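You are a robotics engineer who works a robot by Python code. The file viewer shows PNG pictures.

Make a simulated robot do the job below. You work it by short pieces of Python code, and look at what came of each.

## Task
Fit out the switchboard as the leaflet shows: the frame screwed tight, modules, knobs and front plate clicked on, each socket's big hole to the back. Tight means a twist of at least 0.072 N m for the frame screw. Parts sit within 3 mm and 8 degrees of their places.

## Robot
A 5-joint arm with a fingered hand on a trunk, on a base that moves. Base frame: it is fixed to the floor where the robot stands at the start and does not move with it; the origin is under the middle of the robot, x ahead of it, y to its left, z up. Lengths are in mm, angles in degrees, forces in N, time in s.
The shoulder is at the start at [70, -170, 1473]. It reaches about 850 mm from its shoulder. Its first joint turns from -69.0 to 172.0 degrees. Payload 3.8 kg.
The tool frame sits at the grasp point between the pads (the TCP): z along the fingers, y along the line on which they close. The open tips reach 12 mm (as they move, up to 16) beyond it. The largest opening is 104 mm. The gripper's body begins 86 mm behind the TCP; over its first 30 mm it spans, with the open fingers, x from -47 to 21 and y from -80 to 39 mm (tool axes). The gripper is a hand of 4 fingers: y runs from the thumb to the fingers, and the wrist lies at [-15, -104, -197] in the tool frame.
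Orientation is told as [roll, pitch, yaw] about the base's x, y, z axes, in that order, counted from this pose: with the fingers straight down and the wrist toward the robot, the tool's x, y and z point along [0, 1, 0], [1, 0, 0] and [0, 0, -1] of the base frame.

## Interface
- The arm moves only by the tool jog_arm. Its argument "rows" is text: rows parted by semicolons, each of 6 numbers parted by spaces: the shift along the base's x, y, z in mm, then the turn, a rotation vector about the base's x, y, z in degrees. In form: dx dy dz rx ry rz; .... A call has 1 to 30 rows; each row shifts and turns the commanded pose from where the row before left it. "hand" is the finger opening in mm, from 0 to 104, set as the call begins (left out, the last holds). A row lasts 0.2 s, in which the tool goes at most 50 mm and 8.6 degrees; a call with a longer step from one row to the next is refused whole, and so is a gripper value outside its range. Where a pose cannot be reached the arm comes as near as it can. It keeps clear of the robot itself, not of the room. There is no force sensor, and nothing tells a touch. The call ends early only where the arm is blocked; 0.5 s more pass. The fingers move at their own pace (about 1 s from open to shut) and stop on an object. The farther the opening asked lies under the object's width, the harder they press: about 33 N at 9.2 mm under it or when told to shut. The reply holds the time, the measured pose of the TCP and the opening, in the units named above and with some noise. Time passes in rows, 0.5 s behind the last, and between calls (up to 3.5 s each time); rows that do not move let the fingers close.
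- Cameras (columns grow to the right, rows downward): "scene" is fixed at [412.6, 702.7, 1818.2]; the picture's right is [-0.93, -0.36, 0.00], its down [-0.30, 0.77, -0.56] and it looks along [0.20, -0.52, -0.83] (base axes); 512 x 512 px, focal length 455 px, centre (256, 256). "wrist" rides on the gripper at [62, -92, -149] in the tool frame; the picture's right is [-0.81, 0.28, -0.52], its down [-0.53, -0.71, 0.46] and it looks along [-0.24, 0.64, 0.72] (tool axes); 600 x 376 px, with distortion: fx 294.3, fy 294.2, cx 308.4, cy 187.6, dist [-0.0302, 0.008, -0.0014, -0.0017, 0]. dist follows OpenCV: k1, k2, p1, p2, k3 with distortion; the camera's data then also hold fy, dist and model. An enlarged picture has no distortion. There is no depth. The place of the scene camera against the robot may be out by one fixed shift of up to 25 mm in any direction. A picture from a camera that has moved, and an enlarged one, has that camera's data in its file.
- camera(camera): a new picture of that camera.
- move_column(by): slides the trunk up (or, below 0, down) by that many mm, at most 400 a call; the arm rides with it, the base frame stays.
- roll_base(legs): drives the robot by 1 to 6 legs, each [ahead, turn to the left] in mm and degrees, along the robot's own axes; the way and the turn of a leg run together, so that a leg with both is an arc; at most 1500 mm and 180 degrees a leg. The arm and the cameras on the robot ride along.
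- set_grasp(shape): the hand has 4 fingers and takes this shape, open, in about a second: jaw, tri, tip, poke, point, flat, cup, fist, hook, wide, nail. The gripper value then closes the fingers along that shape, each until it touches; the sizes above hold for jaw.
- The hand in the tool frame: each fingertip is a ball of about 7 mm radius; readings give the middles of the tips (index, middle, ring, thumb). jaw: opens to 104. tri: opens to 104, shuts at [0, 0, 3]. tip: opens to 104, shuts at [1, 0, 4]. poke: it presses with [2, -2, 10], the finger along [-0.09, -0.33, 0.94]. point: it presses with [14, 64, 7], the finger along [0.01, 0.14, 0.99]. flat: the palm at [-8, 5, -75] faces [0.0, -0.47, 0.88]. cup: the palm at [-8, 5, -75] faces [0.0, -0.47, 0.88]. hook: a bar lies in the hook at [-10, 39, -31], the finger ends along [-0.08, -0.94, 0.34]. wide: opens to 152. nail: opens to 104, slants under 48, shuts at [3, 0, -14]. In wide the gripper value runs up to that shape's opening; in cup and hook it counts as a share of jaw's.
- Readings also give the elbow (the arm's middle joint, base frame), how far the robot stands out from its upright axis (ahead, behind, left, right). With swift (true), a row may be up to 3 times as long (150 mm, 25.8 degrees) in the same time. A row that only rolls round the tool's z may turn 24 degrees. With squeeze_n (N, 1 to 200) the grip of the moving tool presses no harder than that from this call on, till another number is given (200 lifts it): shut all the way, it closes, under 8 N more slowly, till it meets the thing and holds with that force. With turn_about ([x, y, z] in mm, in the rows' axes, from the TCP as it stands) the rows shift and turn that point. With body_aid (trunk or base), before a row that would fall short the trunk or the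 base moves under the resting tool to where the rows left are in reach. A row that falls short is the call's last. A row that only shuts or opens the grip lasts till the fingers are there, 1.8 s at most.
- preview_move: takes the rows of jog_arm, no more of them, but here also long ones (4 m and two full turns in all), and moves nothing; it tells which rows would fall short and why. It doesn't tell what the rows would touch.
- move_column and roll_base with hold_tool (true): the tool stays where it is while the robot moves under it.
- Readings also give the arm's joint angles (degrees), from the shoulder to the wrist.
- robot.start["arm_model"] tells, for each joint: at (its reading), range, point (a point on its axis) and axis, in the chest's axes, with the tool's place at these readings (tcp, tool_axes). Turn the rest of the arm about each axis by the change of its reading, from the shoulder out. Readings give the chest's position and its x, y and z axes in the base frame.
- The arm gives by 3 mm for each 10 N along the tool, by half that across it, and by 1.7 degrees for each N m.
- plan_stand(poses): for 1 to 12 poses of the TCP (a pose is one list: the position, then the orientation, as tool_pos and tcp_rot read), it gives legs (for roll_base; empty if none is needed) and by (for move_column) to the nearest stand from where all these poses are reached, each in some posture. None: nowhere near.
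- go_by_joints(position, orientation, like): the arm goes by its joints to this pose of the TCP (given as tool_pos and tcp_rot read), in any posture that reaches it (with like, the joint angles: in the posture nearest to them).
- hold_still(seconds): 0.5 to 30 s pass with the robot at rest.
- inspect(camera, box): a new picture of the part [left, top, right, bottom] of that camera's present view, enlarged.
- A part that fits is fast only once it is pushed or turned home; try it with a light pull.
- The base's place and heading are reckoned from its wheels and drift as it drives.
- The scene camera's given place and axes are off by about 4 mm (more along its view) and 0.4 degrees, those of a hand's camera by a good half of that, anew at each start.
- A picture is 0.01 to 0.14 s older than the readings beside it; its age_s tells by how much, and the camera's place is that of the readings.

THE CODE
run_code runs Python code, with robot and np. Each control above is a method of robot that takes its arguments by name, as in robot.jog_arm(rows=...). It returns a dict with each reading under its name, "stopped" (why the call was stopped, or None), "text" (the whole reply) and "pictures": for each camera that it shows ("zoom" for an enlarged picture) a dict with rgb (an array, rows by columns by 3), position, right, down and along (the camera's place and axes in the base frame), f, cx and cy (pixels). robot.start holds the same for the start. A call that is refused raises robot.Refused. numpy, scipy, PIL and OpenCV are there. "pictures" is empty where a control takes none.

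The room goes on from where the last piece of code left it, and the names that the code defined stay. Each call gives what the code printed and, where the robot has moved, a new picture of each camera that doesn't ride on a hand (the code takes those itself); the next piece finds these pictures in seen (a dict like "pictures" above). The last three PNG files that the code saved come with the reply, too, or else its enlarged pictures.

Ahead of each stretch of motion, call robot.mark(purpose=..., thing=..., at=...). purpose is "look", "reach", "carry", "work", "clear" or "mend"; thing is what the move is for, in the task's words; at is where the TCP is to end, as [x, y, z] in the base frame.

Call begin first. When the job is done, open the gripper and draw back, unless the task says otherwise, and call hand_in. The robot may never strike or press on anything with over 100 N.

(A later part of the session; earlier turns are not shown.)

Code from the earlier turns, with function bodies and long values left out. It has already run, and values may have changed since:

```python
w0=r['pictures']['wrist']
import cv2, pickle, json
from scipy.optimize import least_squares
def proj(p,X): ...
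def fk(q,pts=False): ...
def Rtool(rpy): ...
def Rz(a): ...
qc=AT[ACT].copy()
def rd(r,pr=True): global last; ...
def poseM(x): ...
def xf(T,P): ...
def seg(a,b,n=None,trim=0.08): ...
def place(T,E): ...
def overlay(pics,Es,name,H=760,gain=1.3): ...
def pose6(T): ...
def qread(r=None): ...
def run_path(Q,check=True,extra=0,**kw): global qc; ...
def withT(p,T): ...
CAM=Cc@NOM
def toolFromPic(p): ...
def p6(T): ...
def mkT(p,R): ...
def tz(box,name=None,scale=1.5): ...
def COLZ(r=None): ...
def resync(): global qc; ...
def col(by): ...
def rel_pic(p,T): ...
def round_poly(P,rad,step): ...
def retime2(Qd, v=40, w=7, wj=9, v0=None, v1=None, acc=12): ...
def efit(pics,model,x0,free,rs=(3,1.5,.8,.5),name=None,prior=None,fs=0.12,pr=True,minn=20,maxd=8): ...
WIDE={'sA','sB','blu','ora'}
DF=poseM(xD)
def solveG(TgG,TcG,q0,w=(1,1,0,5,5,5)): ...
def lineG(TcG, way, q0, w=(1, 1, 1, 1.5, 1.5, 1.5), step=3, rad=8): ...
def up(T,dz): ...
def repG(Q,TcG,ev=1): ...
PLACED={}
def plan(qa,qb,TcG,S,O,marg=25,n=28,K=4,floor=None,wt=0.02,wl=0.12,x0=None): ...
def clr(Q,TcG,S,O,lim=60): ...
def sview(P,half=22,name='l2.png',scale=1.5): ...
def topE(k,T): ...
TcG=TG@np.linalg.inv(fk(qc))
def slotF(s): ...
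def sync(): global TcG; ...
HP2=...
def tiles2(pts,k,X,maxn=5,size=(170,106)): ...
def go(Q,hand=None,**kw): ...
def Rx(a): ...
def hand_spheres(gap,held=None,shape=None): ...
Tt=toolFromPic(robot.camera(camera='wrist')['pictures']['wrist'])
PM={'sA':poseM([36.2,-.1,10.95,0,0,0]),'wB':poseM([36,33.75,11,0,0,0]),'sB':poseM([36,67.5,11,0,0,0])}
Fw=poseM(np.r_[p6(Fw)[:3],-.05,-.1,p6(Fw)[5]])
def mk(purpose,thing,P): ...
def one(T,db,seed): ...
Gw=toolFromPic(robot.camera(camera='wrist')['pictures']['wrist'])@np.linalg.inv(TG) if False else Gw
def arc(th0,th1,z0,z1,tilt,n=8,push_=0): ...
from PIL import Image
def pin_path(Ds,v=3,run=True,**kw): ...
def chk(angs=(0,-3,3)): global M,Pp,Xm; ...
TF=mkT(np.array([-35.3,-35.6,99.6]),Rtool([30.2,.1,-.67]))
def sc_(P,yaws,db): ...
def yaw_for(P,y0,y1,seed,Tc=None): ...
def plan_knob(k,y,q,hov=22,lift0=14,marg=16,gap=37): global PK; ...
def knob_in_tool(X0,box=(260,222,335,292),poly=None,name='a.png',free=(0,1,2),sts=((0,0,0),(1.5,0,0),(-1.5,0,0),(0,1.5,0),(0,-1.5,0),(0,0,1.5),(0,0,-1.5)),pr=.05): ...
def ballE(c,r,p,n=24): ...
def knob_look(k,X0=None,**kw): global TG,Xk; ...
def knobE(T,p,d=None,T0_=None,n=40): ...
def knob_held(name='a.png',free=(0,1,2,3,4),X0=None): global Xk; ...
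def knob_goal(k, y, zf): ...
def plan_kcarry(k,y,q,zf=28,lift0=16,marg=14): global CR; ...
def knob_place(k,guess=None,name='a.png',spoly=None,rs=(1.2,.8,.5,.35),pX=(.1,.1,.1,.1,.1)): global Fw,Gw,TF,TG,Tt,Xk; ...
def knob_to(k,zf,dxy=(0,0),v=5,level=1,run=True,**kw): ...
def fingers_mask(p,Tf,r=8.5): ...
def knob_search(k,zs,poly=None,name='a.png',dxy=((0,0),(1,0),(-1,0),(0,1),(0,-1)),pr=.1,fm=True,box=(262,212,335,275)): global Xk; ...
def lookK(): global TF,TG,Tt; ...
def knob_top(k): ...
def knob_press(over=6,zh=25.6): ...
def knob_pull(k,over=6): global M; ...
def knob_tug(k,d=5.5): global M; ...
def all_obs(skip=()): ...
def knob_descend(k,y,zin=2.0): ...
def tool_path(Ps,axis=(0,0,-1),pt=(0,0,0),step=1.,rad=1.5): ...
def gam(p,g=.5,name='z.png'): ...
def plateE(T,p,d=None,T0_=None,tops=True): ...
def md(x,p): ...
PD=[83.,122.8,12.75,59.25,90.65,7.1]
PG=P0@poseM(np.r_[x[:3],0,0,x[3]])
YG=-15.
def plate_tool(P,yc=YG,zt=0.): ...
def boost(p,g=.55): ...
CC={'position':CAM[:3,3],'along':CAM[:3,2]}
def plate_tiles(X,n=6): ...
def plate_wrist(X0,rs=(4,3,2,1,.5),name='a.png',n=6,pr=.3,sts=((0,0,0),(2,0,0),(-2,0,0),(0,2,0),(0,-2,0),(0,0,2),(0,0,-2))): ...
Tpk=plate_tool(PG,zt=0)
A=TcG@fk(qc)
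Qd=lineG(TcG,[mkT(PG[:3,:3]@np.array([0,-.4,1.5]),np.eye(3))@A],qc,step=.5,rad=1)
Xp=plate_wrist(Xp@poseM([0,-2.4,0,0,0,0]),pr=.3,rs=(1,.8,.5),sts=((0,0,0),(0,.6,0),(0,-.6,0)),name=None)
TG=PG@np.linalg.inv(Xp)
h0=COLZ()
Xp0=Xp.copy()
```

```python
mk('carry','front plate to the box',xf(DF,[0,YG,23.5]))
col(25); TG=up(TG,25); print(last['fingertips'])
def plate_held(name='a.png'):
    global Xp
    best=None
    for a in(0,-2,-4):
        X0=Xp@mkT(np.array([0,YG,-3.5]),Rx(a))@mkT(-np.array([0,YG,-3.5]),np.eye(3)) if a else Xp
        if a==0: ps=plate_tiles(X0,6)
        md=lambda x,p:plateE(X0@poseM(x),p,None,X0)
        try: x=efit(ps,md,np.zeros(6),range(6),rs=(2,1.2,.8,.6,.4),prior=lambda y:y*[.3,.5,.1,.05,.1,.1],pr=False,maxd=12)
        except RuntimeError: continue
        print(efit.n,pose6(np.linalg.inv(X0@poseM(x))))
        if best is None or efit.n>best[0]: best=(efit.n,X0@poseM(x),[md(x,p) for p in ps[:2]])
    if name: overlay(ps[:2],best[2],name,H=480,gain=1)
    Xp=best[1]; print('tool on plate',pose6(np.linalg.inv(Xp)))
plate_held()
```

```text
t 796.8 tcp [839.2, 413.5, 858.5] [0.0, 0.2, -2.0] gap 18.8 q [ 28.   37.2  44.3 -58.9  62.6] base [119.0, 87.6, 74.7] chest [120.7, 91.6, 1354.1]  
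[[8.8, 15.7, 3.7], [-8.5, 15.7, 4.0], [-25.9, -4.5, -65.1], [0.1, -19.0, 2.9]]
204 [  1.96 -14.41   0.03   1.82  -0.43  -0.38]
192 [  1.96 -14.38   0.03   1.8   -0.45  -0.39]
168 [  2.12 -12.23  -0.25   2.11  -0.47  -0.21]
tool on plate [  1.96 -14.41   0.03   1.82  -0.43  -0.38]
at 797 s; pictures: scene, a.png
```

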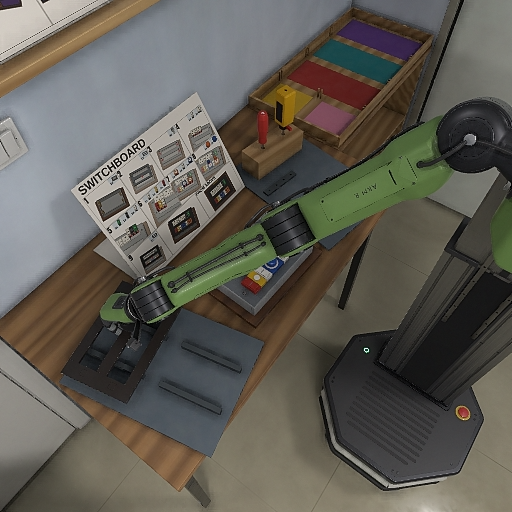

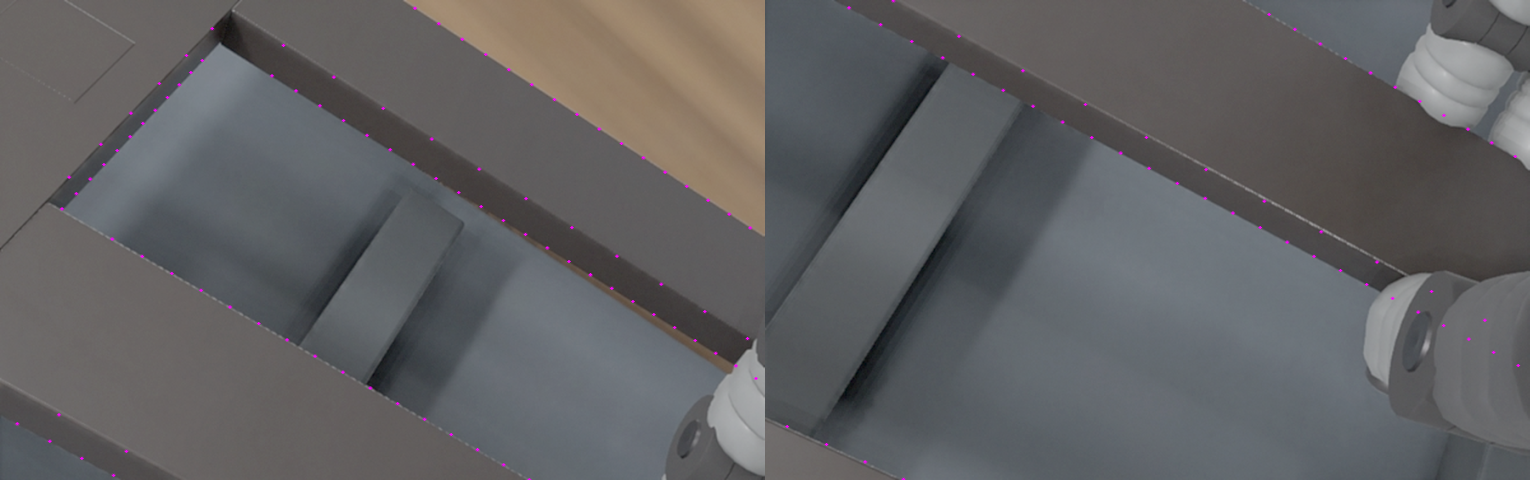

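```python
def plate_goal(zb,tilt=5,dxy=(0,0),yaw=0):  # plate pose in the frame: underside at the grip is zb high, the +y end low
    R=Rz(yaw)@Rx(-tilt); return mkT(np.array([dxy[0],YG+dxy[1],zb])-R@np.array([0,YG,-7.1]),R)
sync(); Tc0=TcG.copy(); h0=COLZ(); Tg=DF@plate_goal(17)@np.linalg.inv(Xp); qP,e=solveG(Tg,TcG,np.array([-43,44,102,-73,117.])); print(qP.round(1),e.round(2),h0+e[2])
lift=e[2]+2; TcU=up(TcG,lift); qH=lineG(TcU,[Tg,up(Tg,24)],qP)[-1]; print(qH.round(1),p6(np.linalg.inv(DF)@TcU@fk(qH)@Xp))
held=[np.r_[xf(Xp,[x,y,-3.5]),5] for x in(-80,-62,0,62,80) for y in np.linspace(-120,120,13)]+[np.r_[xf(Xp,[x,y,-3.5]),5] for x in(-40,-20,20,40) for y in(-120,-95,95,120)]
S=hand_spheres(20,held); O=all_obs(); O['leaf']=([215,0,30],[22,212,80],0)
Qc=plan(qc,qH,TcU,S,O,marg=25,wt=.03,K=3); repG(Qc,TcU,8); clr(Qc,TcU,S,O,40)
```

```text
[-43.3  44.2 102.4 -73.  118.6] [-0.    0.   97.98 -0.   -0.    0.  ] 1455.9776725724084
[-46.5  47.5 107.3 -75.8 122.3] [-0.36  0.47 46.55 -4.45 -1.51  0.43]
[ 28.  37.  44. -59.  63.] [119. 335. 102.] [ 0.1  0.1 12.3]
[ 26.  36.  50. -65.  70.] [ 98. 338. 107.] [2.7 1.6 6.3]
[ 23.  36.  56. -70.  77.] [ 85. 328. 106.] [3.9 1.9 1.8]
[ 16.  37.  62. -72.  82.] [ 83. 299.  95.] [ 3.7  0.4 -0.3]
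[  7.  39.  70. -73.  86.] [ 84. 256.  83.] [ 2.6 -2.2 -0.1]
[ -4.  42.  79. -74.  91.] [ 79. 207.  77.] [ 1.  -4.8  1.6]
[-15.  45.  90. -76.  97.] [ 62. 161.  77.] [-0.2 -6.2  3.2]
[-25.  47.  99. -78. 104.] [ 37. 117.  77.] [-0.8 -6.1  3.5]
[-33.  48. 105. -80. 111.] [15. 74. 73.] [-1.2 -5.   2.2]
[-40.  48. 107. -79. 117.] [ 1. 29. 62.] [-1.7 -3.5 -0.1]
[-47.  47. 107. -76. 122.] [ -6. -19.  48.] [-2.6 -2.  -3. ]
[-47.  47. 107. -76. 122.] [ -6. -19.  48.] [-2.6 -2.  -3. ]
{'box': 22, 'leaf': 24, 'leaf2': 32, 'pwB': 22, 'psB': 20, 'psA': 25, 'pwC': 23, 'pblk': 29, 'pgrn': 31, 'pred': 16, 'pyel': 18, 'pwD': 19, 'pblu': 14, 'pwA': 22, 'pora': 20, 'kkb': 11, 'kko': 19}
at 797 s; pictures: none, as the robot has not moved
```

```python
col(lift); TG=up(TG,lift); print(last['fingertips']); plate_held(None)
d=p6(np.linalg.inv(Xp0)@Xp); print(d); assert abs(d[3])<4 and abs(d[4])<3 and abs(d[2])<2.5
resync(); go(Qc,v=20,w=4,v0=5,v1=5); print(last['fingertips']); plate_held('a.png')
w=robot.camera(camera='wrist')['pictures']['wrist']; Image.fromarray((255*(w['rgb']/255.)**.7).astype(np.uint8)).resize((1200,752)).save('w.png')
p=sview([-5,0,20],half=72,name=None,scale=2.2); gam(p,.7,'z1.png')
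```

```text
t 798.5 tcp [837.6, 413.6, 957.8] [0.1, 0.3, -2.0] gap 18.8 q [ 28.   37.   43.7 -58.3  62.7] base [119.0, 87.6, 74.7] chest [121.6, 89.0, 1457.8]  
[[8.8, 15.7, 3.7], [-8.5, 15.7, 4.0], [-25.9, -4.5, -65.1], [0.1, -19.0, 2.9]]
185 [  2.   -14.61   0.09   1.88  -0.31  -0.38]
212 [  1.93 -14.42   0.24   1.87  -0.23  -0.4 ]
124 [  1.4  -14.68  -0.94   6.42   0.01  -0.33]
tool on plate [  1.93 -14.42   0.24   1.87  -0.23  -0.4 ]
[-0.13  0.17 -0.83 -1.73  0.31  0.69]
t 803.9 tcp [631.2, 100.4, 908.8] [-2.7, -2.1, -17.3] gap 17.6 q [-46.6  47.6 107.3 -75.8 122.4] base [119.0, 87.6, 74.7] chest [120.6, 90.8, 1457.3]  
   cmd [631.34 101.93 907.23  -2.72  -2.05 -17.21] dq [-0.06  0.13  0.    0.01  0.15]
[[8.8, 15.7, 3.7], [-8.5, 15.7, 4.0], [-25.9, -4.5, -65.1], [0.8, -19.2, 3.3]]
215 [  1.8  -14.74   0.21   3.41  -0.15   0.71]
230 [  1.78 -14.59   0.24   3.34  -0.17   0.69]
113 [  0.66 -15.2    0.89   6.12   1.09  -0.71]
tool on plate [  1.78 -14.59   0.24   3.34  -0.17   0.69]
at 804 s; pictures: scene, a.png, w.png, z1.png
```

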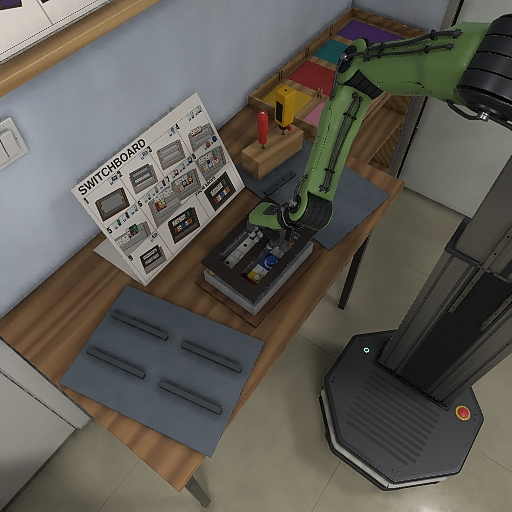

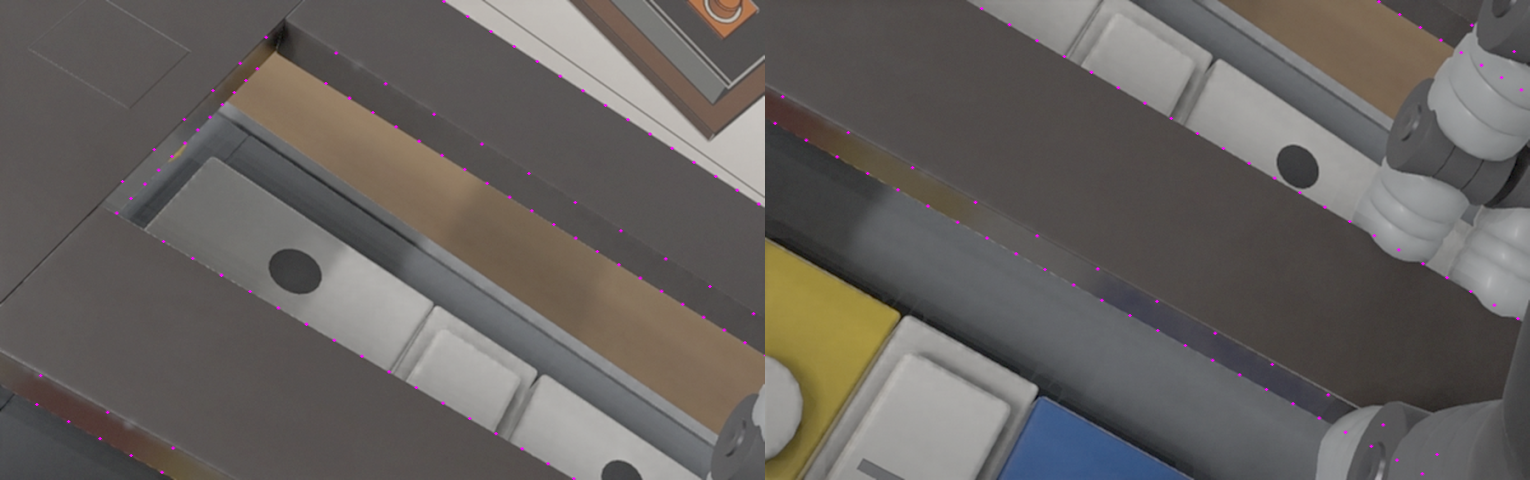

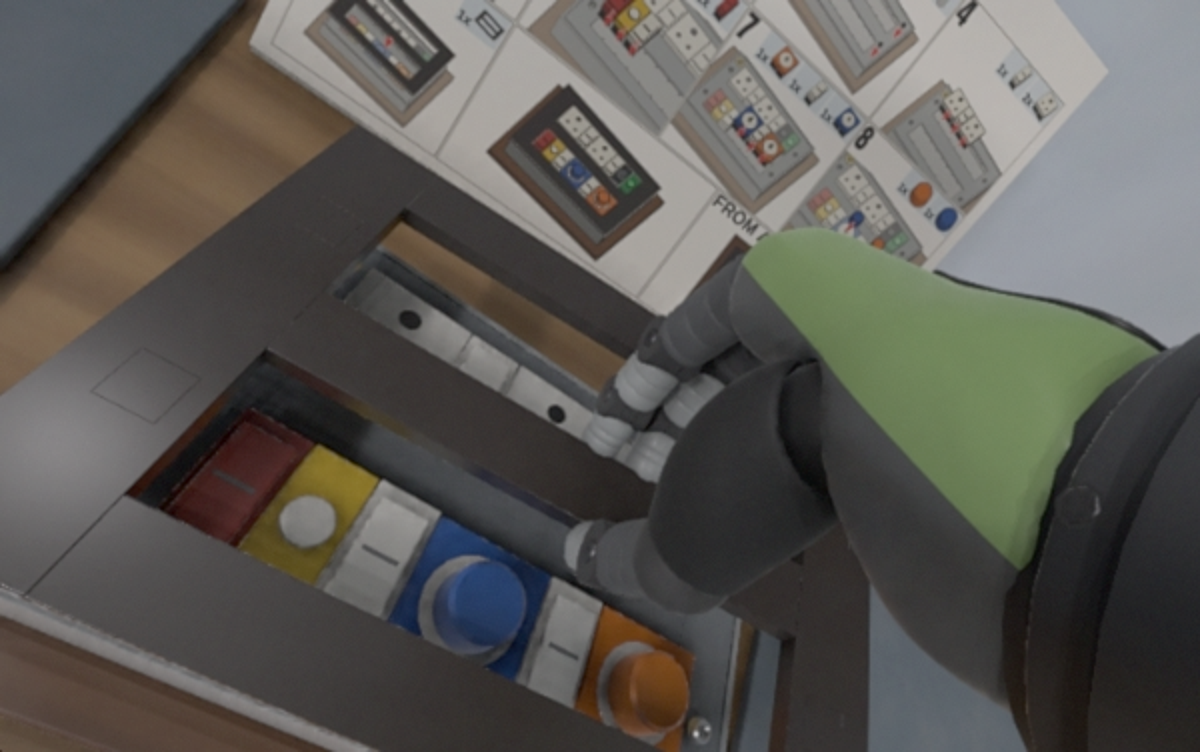

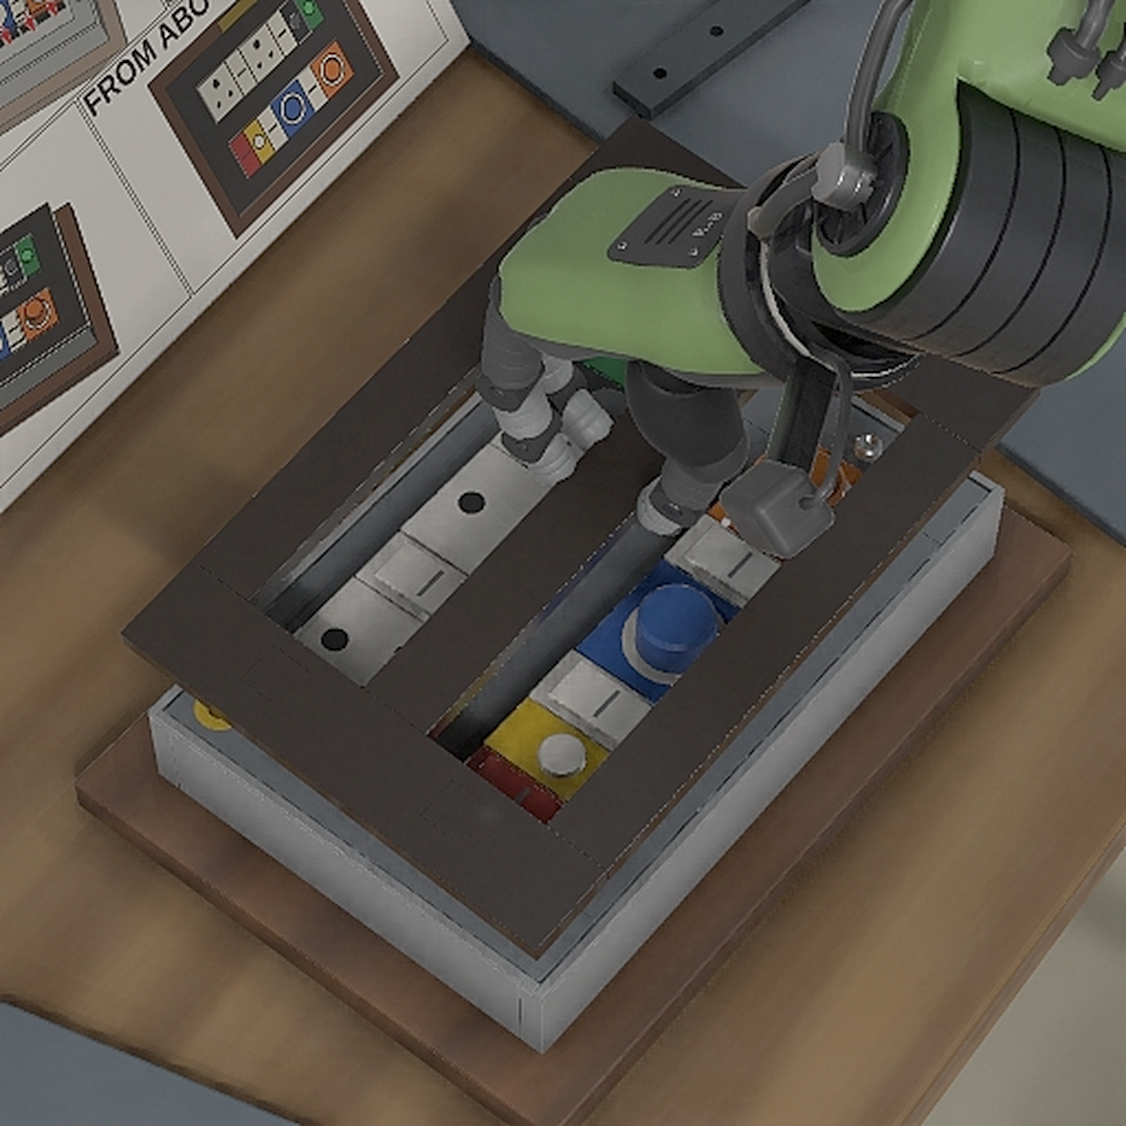

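```python
for k in PLACED: print(k,p6(PM.get(k,PLACED[k]))[[0,1,5]],slotF and PLACED[k][:2,3])
print(HP2)
```

```text
wB [36.   33.75  0.  ] [36.   33.75]
sB [36.  67.5  0. ] [36.  67.5]
sA [36.2 -0.1  0. ] [36.  0.]
wC [ 36.1 -33.7   0.9] [ 36.   -33.75]
blk [ 36.21 -56.55   0.55] [ 36.   -56.25]
grn [ 35.85 -78.6    0.  ] [ 36.   -78.75]
red [-36.5   78.23  -0.09] [-36.    78.75]
yel [-36.15  56.15   0.01] [-36.    56.25]
wD [-35.62  33.67   0.19] [-36.    33.75]
blu [-36.57   0.03  -0.03] [-36.   0.]
wA [-36.19 -33.77   0.2 ] [-36.   -33.75]
ora [-36.59 -67.55  -0.02] [-36.  -67.5]
[(372, 112), (600, 112), (600, 376), (500, 376), (500, 305), (330, 306), (279, 300), (279, 268), (321, 262), (323, 245), (332, 229), (314, 220), (294, 210), (294, 190), (315, 165), (365, 122)]
at 804 s; pictures: none, as the robot has not moved
```

```python
def plate_hides(P,cam,Pl,m=1.2):
    Pi=np.linalg.inv(Pl); L=xf(Pi,P); c=xf(Pi,np.array(cam,float)); W,Ln,a,b,l,th=PD; free_w=np.ones(len(L),bool); free_o=np.ones(len(L),bool); sg=None
    for z in(0,-th):
        t=np.clip((z-L[:,2])/(c[2]-L[:,2]),0,1); X=L+(c-L)*t[:,None]; above=L[:,2]>z
        free_w&=((np.abs(X[:,0])>a+m)&(np.abs(X[:,0])<b-m)&(np.abs(X[:,1])<l-m)&((np.sign(X[:,0])==sg) if sg is not None else True))|above; free_o&=(np.abs(X[:,0])>W+m)|(np.abs(X[:,1])>Ln+m)|above; sg=np.sign(X[:,0])
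    return ~(free_w|free_o)
def boardE(T,p,T0_):
    E=[e for j in PLACED if j not in('blu','ora') for e in topE(j,T@PM.get(j,PLACED[j]))]
    E+=[knobE(T@KPL2[k],p,None,T0_@KPL2[k],n=30) for k in KPL2]
    cam=xf(np.linalg.inv(T0_),np.array(p['position'],float))
    for j in PLACED:   # the far top edge of each cap, and the near bottom one
        Mj=PM.get(j,PLACED[j]); w=(22.2 if j in WIDE else 10.95)-2; s=np.sign(Mj[0,3]+22.5-cam[0]); 
        E.append(place(T@Mj,seg((s*22.35,-w,-.2),(s*22.35,w,-.2),8 if j in WIDE else 4,.02)))
    return np.vstack(E)
KPL2={'kb':mkT(np.array([-36.33,-.18,25.05]),np.eye(3)),'ko':mkT(np.array([-36.3,-67.65,25.1]),np.eye(3))}
def hand_mask(p,Tf,grow=5):
    m=np.ones(p['rgb'].shape[:2],np.uint8); S=list(hand_spheres(last['finger_gap']))+[np.r_[-15,-110,-230,60],np.r_[40,-90,-170,25],np.r_[-10,20,-105,32],np.r_[-10,-30,-130,40],np.r_[0,-40,-70,20]]
    for s in S:
        P=xf(Tf,s[:3]); u=proj(p,np.array([P,P+(s[3]+grow)*np.array(p['right'])])); cv2.circle(m,tuple(u[0].round().astype(int).tolist()),int(np.linalg.norm(u[1]-u[0])),0,-1)
    p['mask']=m>0; return p
def plate_joint(guess=None,rs=(3,2,1.2,.8,.5,.4),pX=(.3,.5,.3,.3,.3,.3),name='a.png',Pl0=None,free=range(12)):
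    global TF,TG,Xp,Tt,Fw,Gw,PLt
    TF0=np.linalg.inv(DF)@TcG@fk(qread()) if guess is None else guess; Tt=toolFromPic(robot.camera(camera='wrist')['pictures']['wrist']); X0=Xp.copy() if Pl0 is None else np.linalg.inv(TF0)@Pl0; Pl=TF0@X0; Y0=np.linalg.inv(TF0)
    Eb=boardE(Y0,CC,Y0); hw=plate_hides(Eb[:,:3],CAM[:3,3],X0,2.5 if rs[0]>2 else 1.2); pw=plate_tiles(X0,6); pb=[boost(t,.8) for t in tiles2(Eb[~hw,:3],None,None,4)]
    pS=[hand_mask(boost(rel_pic(sview(xf(DF@Pl,[a,b,0]),half=32,name=None,scale=1.4),DF),.6),TF0) for a,b in((45,75),(-45,75),(-45,-40),(45,-40))]
    TFx=lambda x:mkT(TF0[:3,3]+x[:3],poseM(np.r_[0,0,0,x[3:6]])[:3,:3]@TF0[:3,:3]); Xx=lambda x:X0@poseM(x[6:])
    def md(x,p):
        if any(p is a for a in pS): return plateE(TFx(x)@Xx(x),p,None,Pl)
        if any(p is a for a in pw): return plateE(Xx(x),p,None,X0)
        E=boardE(np.linalg.inv(TFx(x)),p,Y0); E[hw]=np.r_[p['position']-1e3*np.array(p['along']),1,0,0]; return E
    x=efit(pS+pw+pb,md,np.zeros(12),(0,1,2,5),rs=rs[:3],pr=False,maxd=12) if rs[0]>2 else np.zeros(12)
    x=efit(pS+pw+pb,md,x,free,rs=rs[2:] if rs[0]>2 else rs,prior=lambda y:np.r_[y[6:]*np.array(pX),y[3:5]*.2],pr=False,maxd=12); print('joint',x.round(2),'n',efit.n,'sd',efit.sd)
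    TF=TFx(x); Xp=Xx(x); TG=DF@TF; Fw=Tt@np.linalg.inv(TF); Gw=Fw@np.linalg.inv(DF); PLt=TF@Xp
    if name: overlay([pS[0],pS[1],pS[2]],[md(x,p) for p in pS[:3]],name,H=620,gain=1); overlay(pb[:2],[md(x,p) for p in pb[:2]],'b.png',H=480,gain=1)
    plate_rep(); return PLt
def plate_rep():
    print('TF',pose6(TF),'\nplate',p6(PLt),'underside: grip',xf(PLt,[0,YG,-7.1]).round(2),'\n +y window end',[xf(PLt,[a,90.65,-7.1]).round(2).tolist() for a in(-59.25,0,59.25)],'\n -y window end',[xf(PLt,[a,-90.65,-7.1]).round(2).tolist() for a in(-59.25,0,59.25)])
TcG=TcU; plate_joint(); plate_joint(TF,rs=(1,.7,.5,.4))
```

```text
joint [-1.46 -0.74  5.69 -0.03  0.01 -0.13  0.03  0.19  0.04 -0.08  0.08 -0.05] n 821 sd [0.03 0.04 0.07 0.04 0.03 0.02 0.02 0.03 0.03 0.03 0.03 0.02]
TF [  0.96 -14.52  53.87  -2.6   -2.05  -0.07] 
plate [-0.54  0.19 52.09 -6.   -1.88 -0.82] underside: grip [ -0.59 -15.47  46.6 ] 
 +y window end [[-57.92, 90.43, 33.62], [1.29, 89.58, 35.57], [60.5, 88.73, 37.51]] 
 -y window end [[-61.14, -89.85, 52.55], [-1.93, -90.7, 54.5], [57.29, -91.55, 56.44]]
joint [ 0.09 -0.03 -0.19 -0.09  0.04 -0.04 -0.    0.01 -0.03 -0.03 -0.06 -0.02] n 782 sd [0.03 0.03 0.07 0.05 0.04 0.02 0.02 0.04 0.03 0.03 0.03 0.02]
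TF [  1.04 -14.55  53.68  -2.69  -2.01  -0.11] 
plate [-0.44  0.16 51.84 -6.12 -1.9  -0.88] underside: grip [ -0.5  -15.51  46.38] 
 +y window end [[-57.73, 90.42, 33.17], [1.48, 89.52, 35.13], [60.69, 88.61, 37.09]] 
 -y window end [[-61.13, -89.81, 52.47], [-1.92, -90.72, 54.44], [57.29, -91.62, 56.4]]
at 804 s; pictures: a.png, b.png
```

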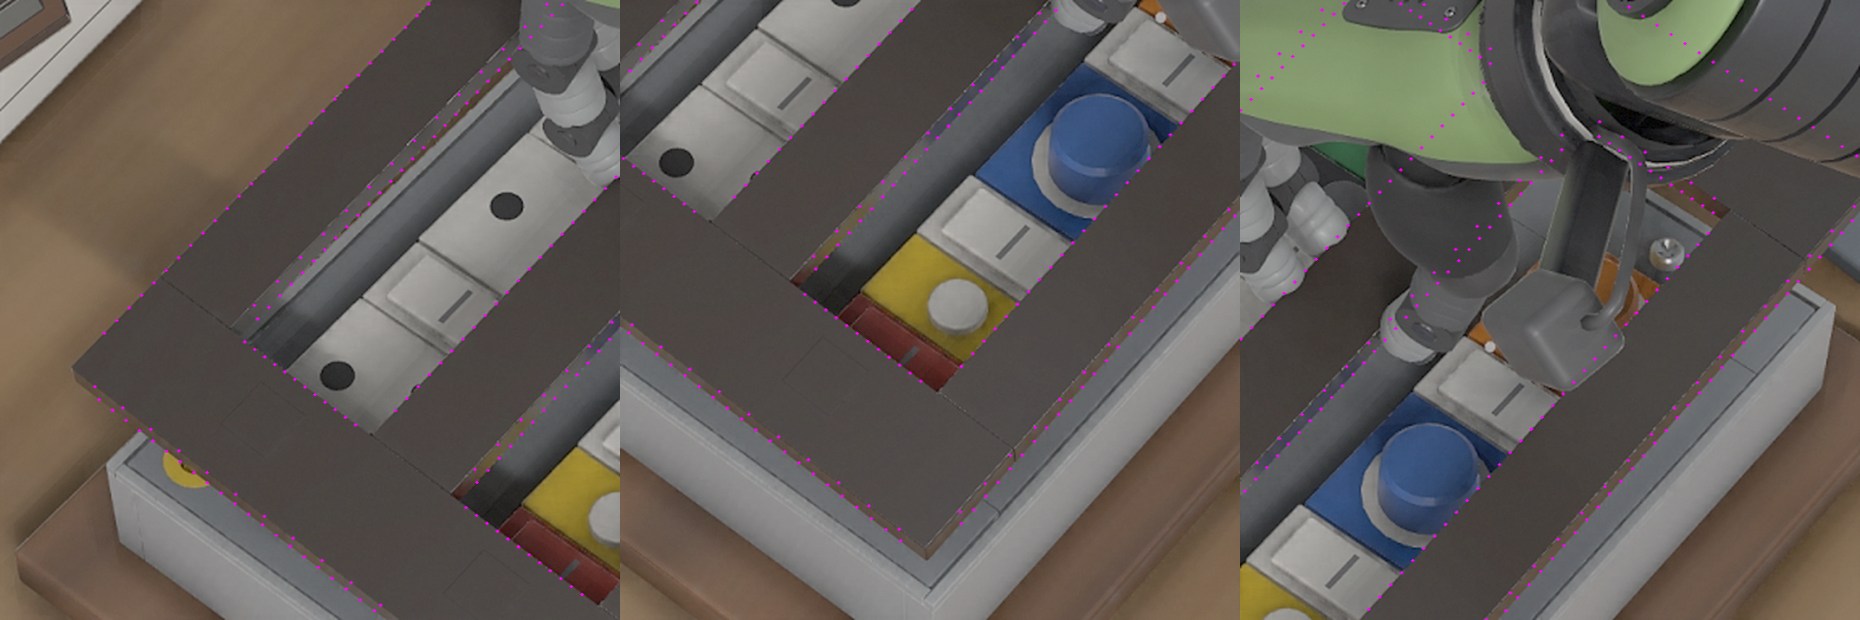

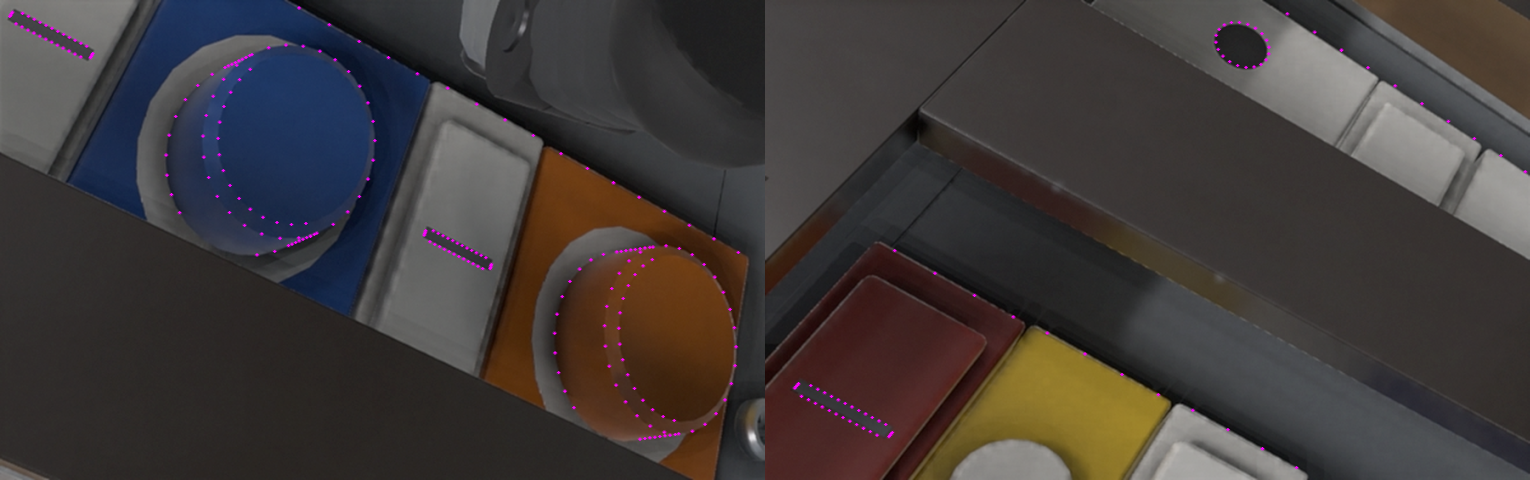

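```python
LE=np.array([0,90.65,-7.1])
def plate_to(Ps,yaw=0,pitch=0,v=6,run=True,**kw):
    sync(); Fi=np.linalg.inv(DF); A=Fi@TcG@fk(qc)@Xp; a0=p6(A); D=round_poly([xf(A,LE)]+[np.array(P,float) for P in Ps],2,.7); Q=[qc.copy()]; n=len(D)-1
    for i,P in enumerate(D[1:]):
        t=(i+1)/n; s=min(1,t*1.6)
        def f(q): T=Fi@TcG@fk(q)@Xp; a=p6(T); return np.r_[5*(xf(T,LE)-P),4*(a[5]-(a0[5]+(yaw-a0[5])*s)),a[4]-(a0[4]+(pitch-a0[4])*t),0.3*(a[3]-a0[3])]
        Q.append(least_squares(f,Q[-1]).x)
    T=Fi@TcG@fk(Q[-1]); print('end plate',p6(T@Xp),'tool',pose6(T),'tips',xf(T,np.array(last['fingertips'])[[0,1,3]]).round(1).tolist(),Q[-1].round(0))
    if run: run_path(retime2(np.array(Q),v=v,w=2,v0=3,v1=2.5),**kw)
for z in(14,8,6,5): plate_to([[-.1,90.8,z+8],[-.1,90.8,z]],run=False)
```

```text
end plate [-0.1   1.44 30.82 -6.18  0.01 -0.  ] tool [  1.68 -13.24  32.62  -2.73  -0.1    0.77] tips [[17.3, -4.4, 28.5], [17.5, -21.7, 29.1], [-17.5, -12.9, 29.3]] [-44.  45. 103. -71. 119.]
end plate [-0.06  1.65 25.89 -6.87  0.14 -0.  ] tool [  1.72 -13.01  27.86  -3.42   0.04   0.77] tips [[17.3, -4.2, 23.6], [17.5, -21.5, 24.4], [-17.5, -12.7, 24.5]] [-43.  44. 101. -71. 117.]
end plate [-0.04  1.72 24.25 -7.1   0.19 -0.  ] tool [  1.74 -12.93  26.27  -3.65   0.09   0.77] tips [[17.3, -4.2, 22.0], [17.5, -21.5, 22.8], [-17.5, -12.6, 23.0]] [-43.  44. 101. -71. 117.]
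end plate [-0.03  1.76 23.43 -7.21  0.21 -0.  ] tool [  1.75 -12.89  25.48  -3.76   0.12   0.77] tips [[17.3, -4.1, 21.2], [17.6, -21.4, 22.0], [-17.5, -12.6, 22.2]] [-43.  44. 101. -71. 116.]
at 804 s; pictures: none, as the robot has not moved
```

```python
col(-10); TF=up(TF,-10); TG=DF@TF; sync(); plate_joint(TF,name=None)
plate_to([[-.1,90.7,18],[-.1,90.7,13.3]],v=5); plate_joint()
```

```text
t 804.8 tcp [633.5, 101.6, 899.3] [-2.8, -2.0, -17.2] gap 17.6 q [-46.3  47.4 106.9 -75.6 121.9] base [119.0, 87.6, 74.7] chest [120.0, 88.2, 1450.3]  
joint [ 0.23  0.89  0.19 -0.   -0.11  0.08  0.07  0.06  0.05  0.04  0.12  0.03] n 844 sd [0.02 0.03 0.05 0.04 0.03 0.02 0.02 0.03 0.03 0.03 0.03 0.02]
TF [  1.27 -13.66  43.87  -2.7   -2.12  -0.03] 
plate [-0.16  1.12 42.07 -6.08 -1.89 -0.79] underside: grip [ -0.19 -14.55  36.6 ] 
 +y window end [[-57.59, 91.3, 23.46], [1.62, 90.49, 25.41], [60.83, 89.67, 27.37]] 
 -y window end [[-60.7, -88.95, 42.66], [-1.49, -89.77, 44.61], [57.72, -90.58, 46.57]]
end plate [-0.14  1.06 28.52 -5.16 -0.15  0.  ] tool [  1.55 -13.72  30.03  -1.75  -0.39   0.75] tips [[17.2, -4.8, 26.2], [17.4, -22.1, 26.4], [-17.6, -13.3, 26.6]] [-46.  46. 104. -71. 121.]
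t 805.9 tcp [632.9, 100.5, 884.1] [-1.9, -0.4, -16.5] gap 18.1 q [-45.6  46.  103.9 -71.4 120.7] base [119.0, 87.6, 74.7] chest [120.1, 88.2, 1450.3]  
   cmd [632.4   99.24 885.35  -1.89  -0.35 -16.3 ] dq [ 0.17 -0.24 -0.15 -0.26 -0.15]
joint [ 0.12  0.42  0.26  0.03 -0.04  0.15 -0.04 -0.09 -0.14  0.03  0.17 -0.02] n 980 sd [0.02 0.02 0.04 0.03 0.03 0.01 0.02 0.03 0.04 0.02 0.03 0.01]
TF [  1.54 -14.36  29.5   -1.93  -0.48   0.65] 
plate [-0.16  0.31 27.81 -5.32 -0.07 -0.14] underside: grip [ -0.19 -15.28  22.13] 
 +y window end [[-59.17, 90.06, 12.27], [0.08, 89.91, 12.34], [59.33, 89.77, 12.42]] 
 -y window end [[-59.63, -90.46, 29.06], [-0.38, -90.6, 29.14], [58.87, -90.75, 29.21]]
at 806 s; pictures: scene, a.png, b.png
```

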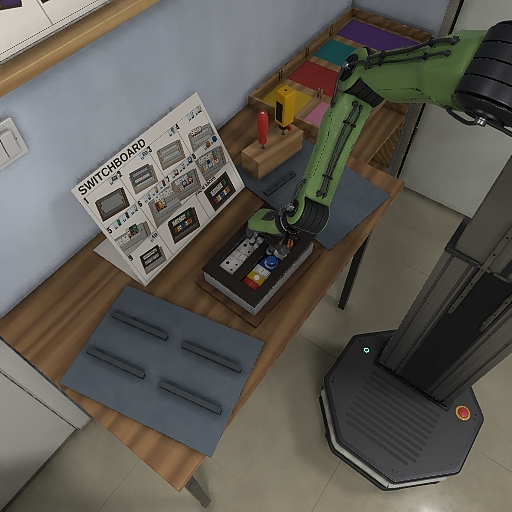

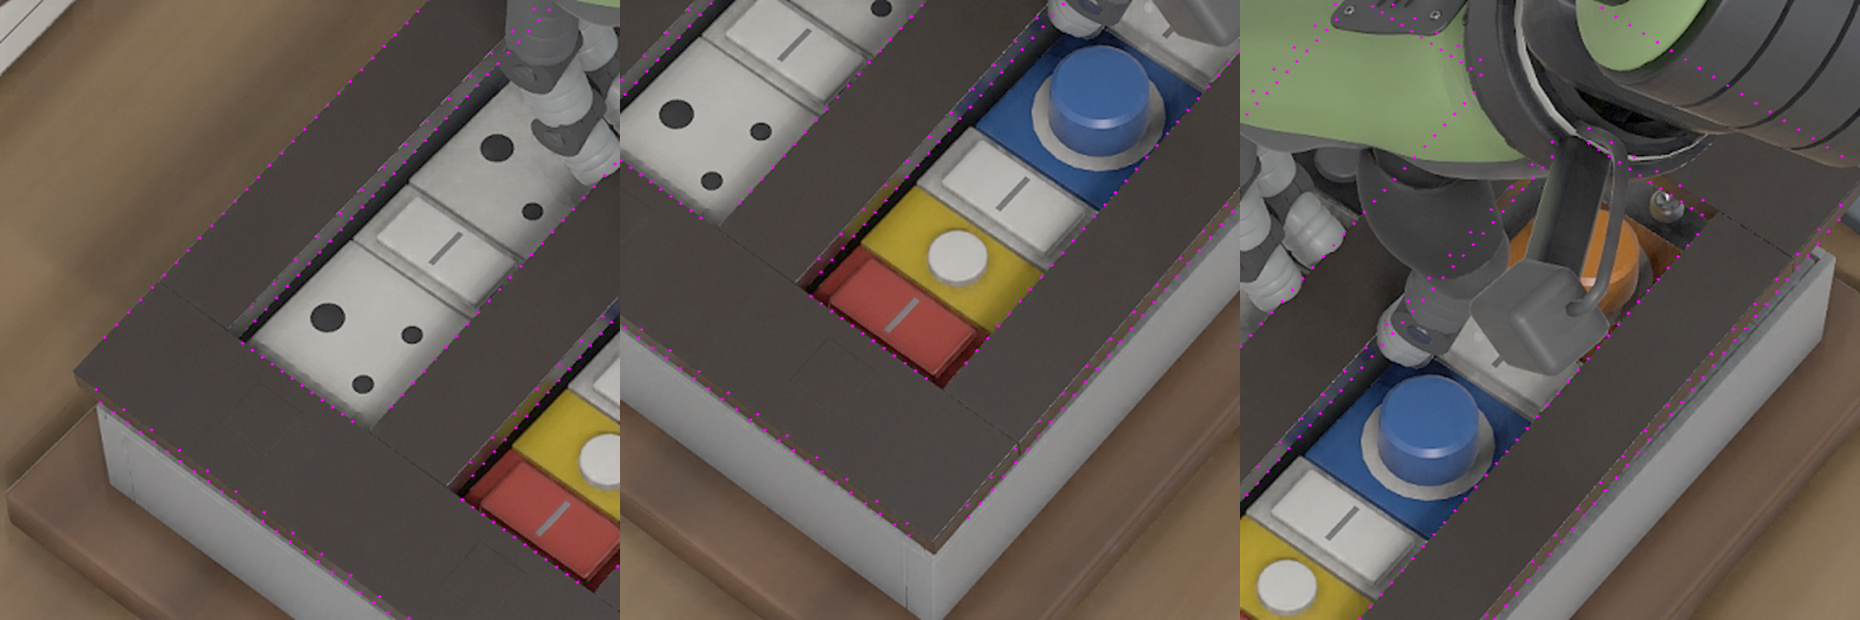

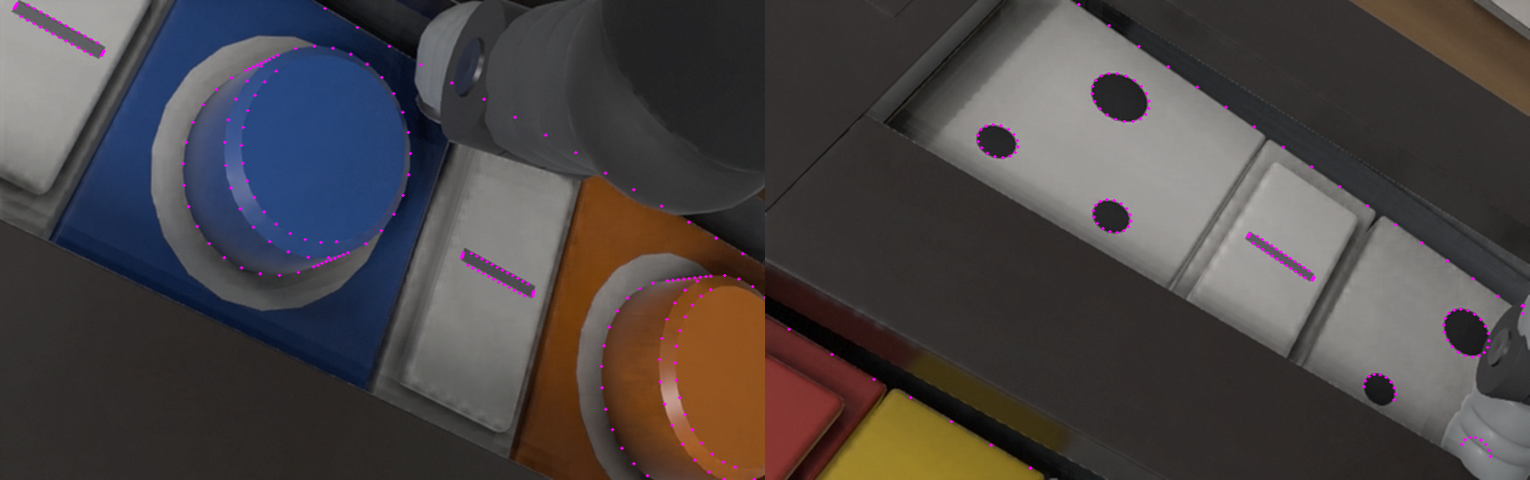

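```python
def wz(P,half=(45,28),name='z.png',g=.55):
    u=proj(withT({**{a:v for a,v in w0.items() if a!='rgb'},'rgb':np.zeros((376,600,3),np.uint8)},CAM),xf(np.linalg.inv(TF),np.array([P,P])))[0]
    p=boost(tz([u[0]-half[0],u[1]-half[1],u[0]+half[0],u[1]+half[1]],None,1.6),g); 
    if name: Image.fromarray(p['rgb']).save(name)
    return p
a=wz([36,88,11],name='z1.png'); b=wz([-36,88,11],(60,38),name='z2.png')
```

```text
at 806 s; pictures: z1.png, z2.png
```

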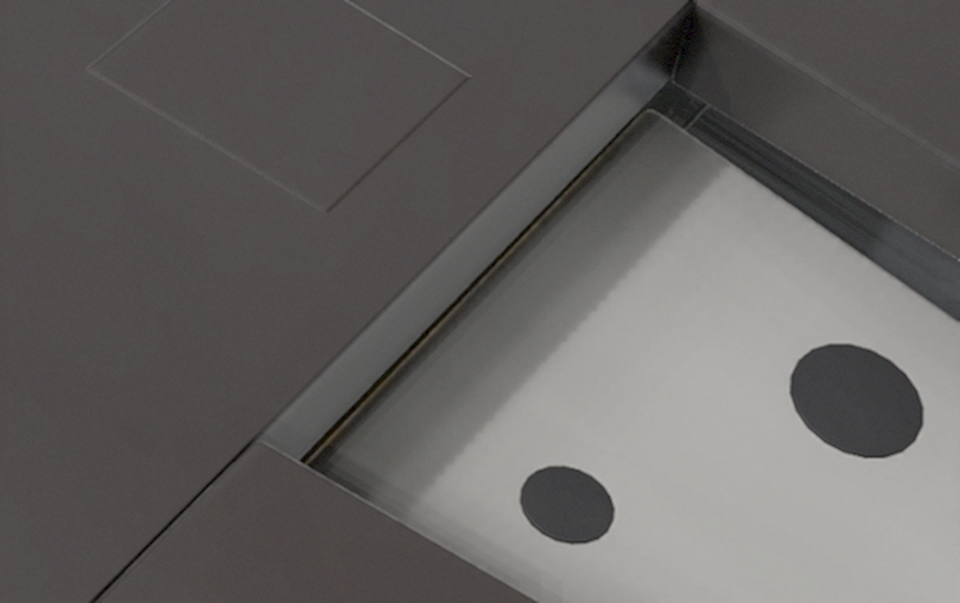

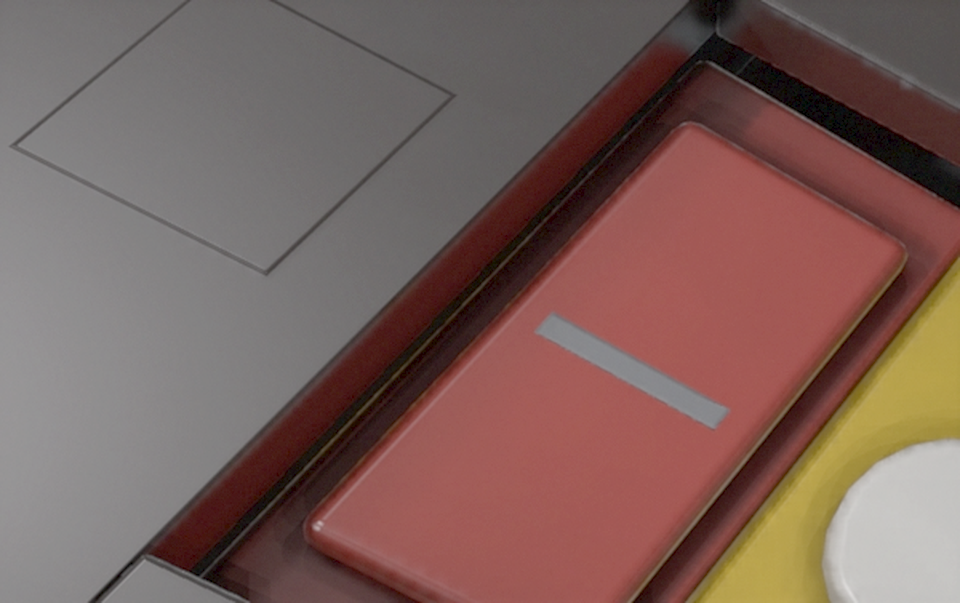

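```python
plate_to([[0,90.6,11.8],[-.05,90.5,7.3]],v=2.5,yaw=-.07); plate_joint(rs=(3,2,1.2,.8,.5,.4),pX=(.3,.3,.2,.1,.2,.2)); print(last['fingertips'])
a=wz([36,88,11],name='z1.png')
```

```text
end plate [-0.14  1.03 23.5  -5.79  0.08 -0.07] tool [  1.58 -13.63  25.31  -2.4   -0.32   0.72] tips [[17.2, -4.8, 21.3], [17.4, -22.1, 21.8], [-17.6, -13.2, 21.9]] [-45.  45. 103. -71. 119.]
t 806.6 tcp [633.6, 99.7, 879.7] [-2.1, -0.3, -16.6] gap 18.6 q [-44.7  45.3 102.9 -71.  119.8] base [119.0, 87.6, 74.7] chest [120.1, 88.1, 1450.3]  
   cmd [632.2   98.84 880.36  -2.57  -0.24 -16.49] dq [-0.08  0.09  0.02  0.28  0.46]
joint [ 0.37 -0.43 -0.06  0.05  0.01 -0.04  0.19 -0.28  0.18  0.21  0.93  0.81] n 985 sd [0.02 0.02 0.03 0.03 0.03 0.02 0.02 0.03 0.03 0.03 0.03 0.02]
TF [  2.02 -13.2   25.37  -1.95  -0.24   0.53] 
plate [ 0.54  1.21 23.89 -5.13  1.17  0.46] underside: grip [  0.55 -14.36  18.16] 
 +y window end [[-59.73, 90.38, 9.92], [-0.49, 90.86, 8.71], [58.74, 91.34, 7.5]] 
 -y window end [[-57.94, -90.18, 26.13], [1.3, -89.71, 24.92], [60.53, -89.23, 23.71]]
[[8.7, 15.9, 5.4], [-9.2, 16.7, 3.1], [-25.9, -4.5, -65.1], [0.3, -19.1, 3.4]]
at 807 s; pictures: scene, a.png, b.png, z1.png
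```

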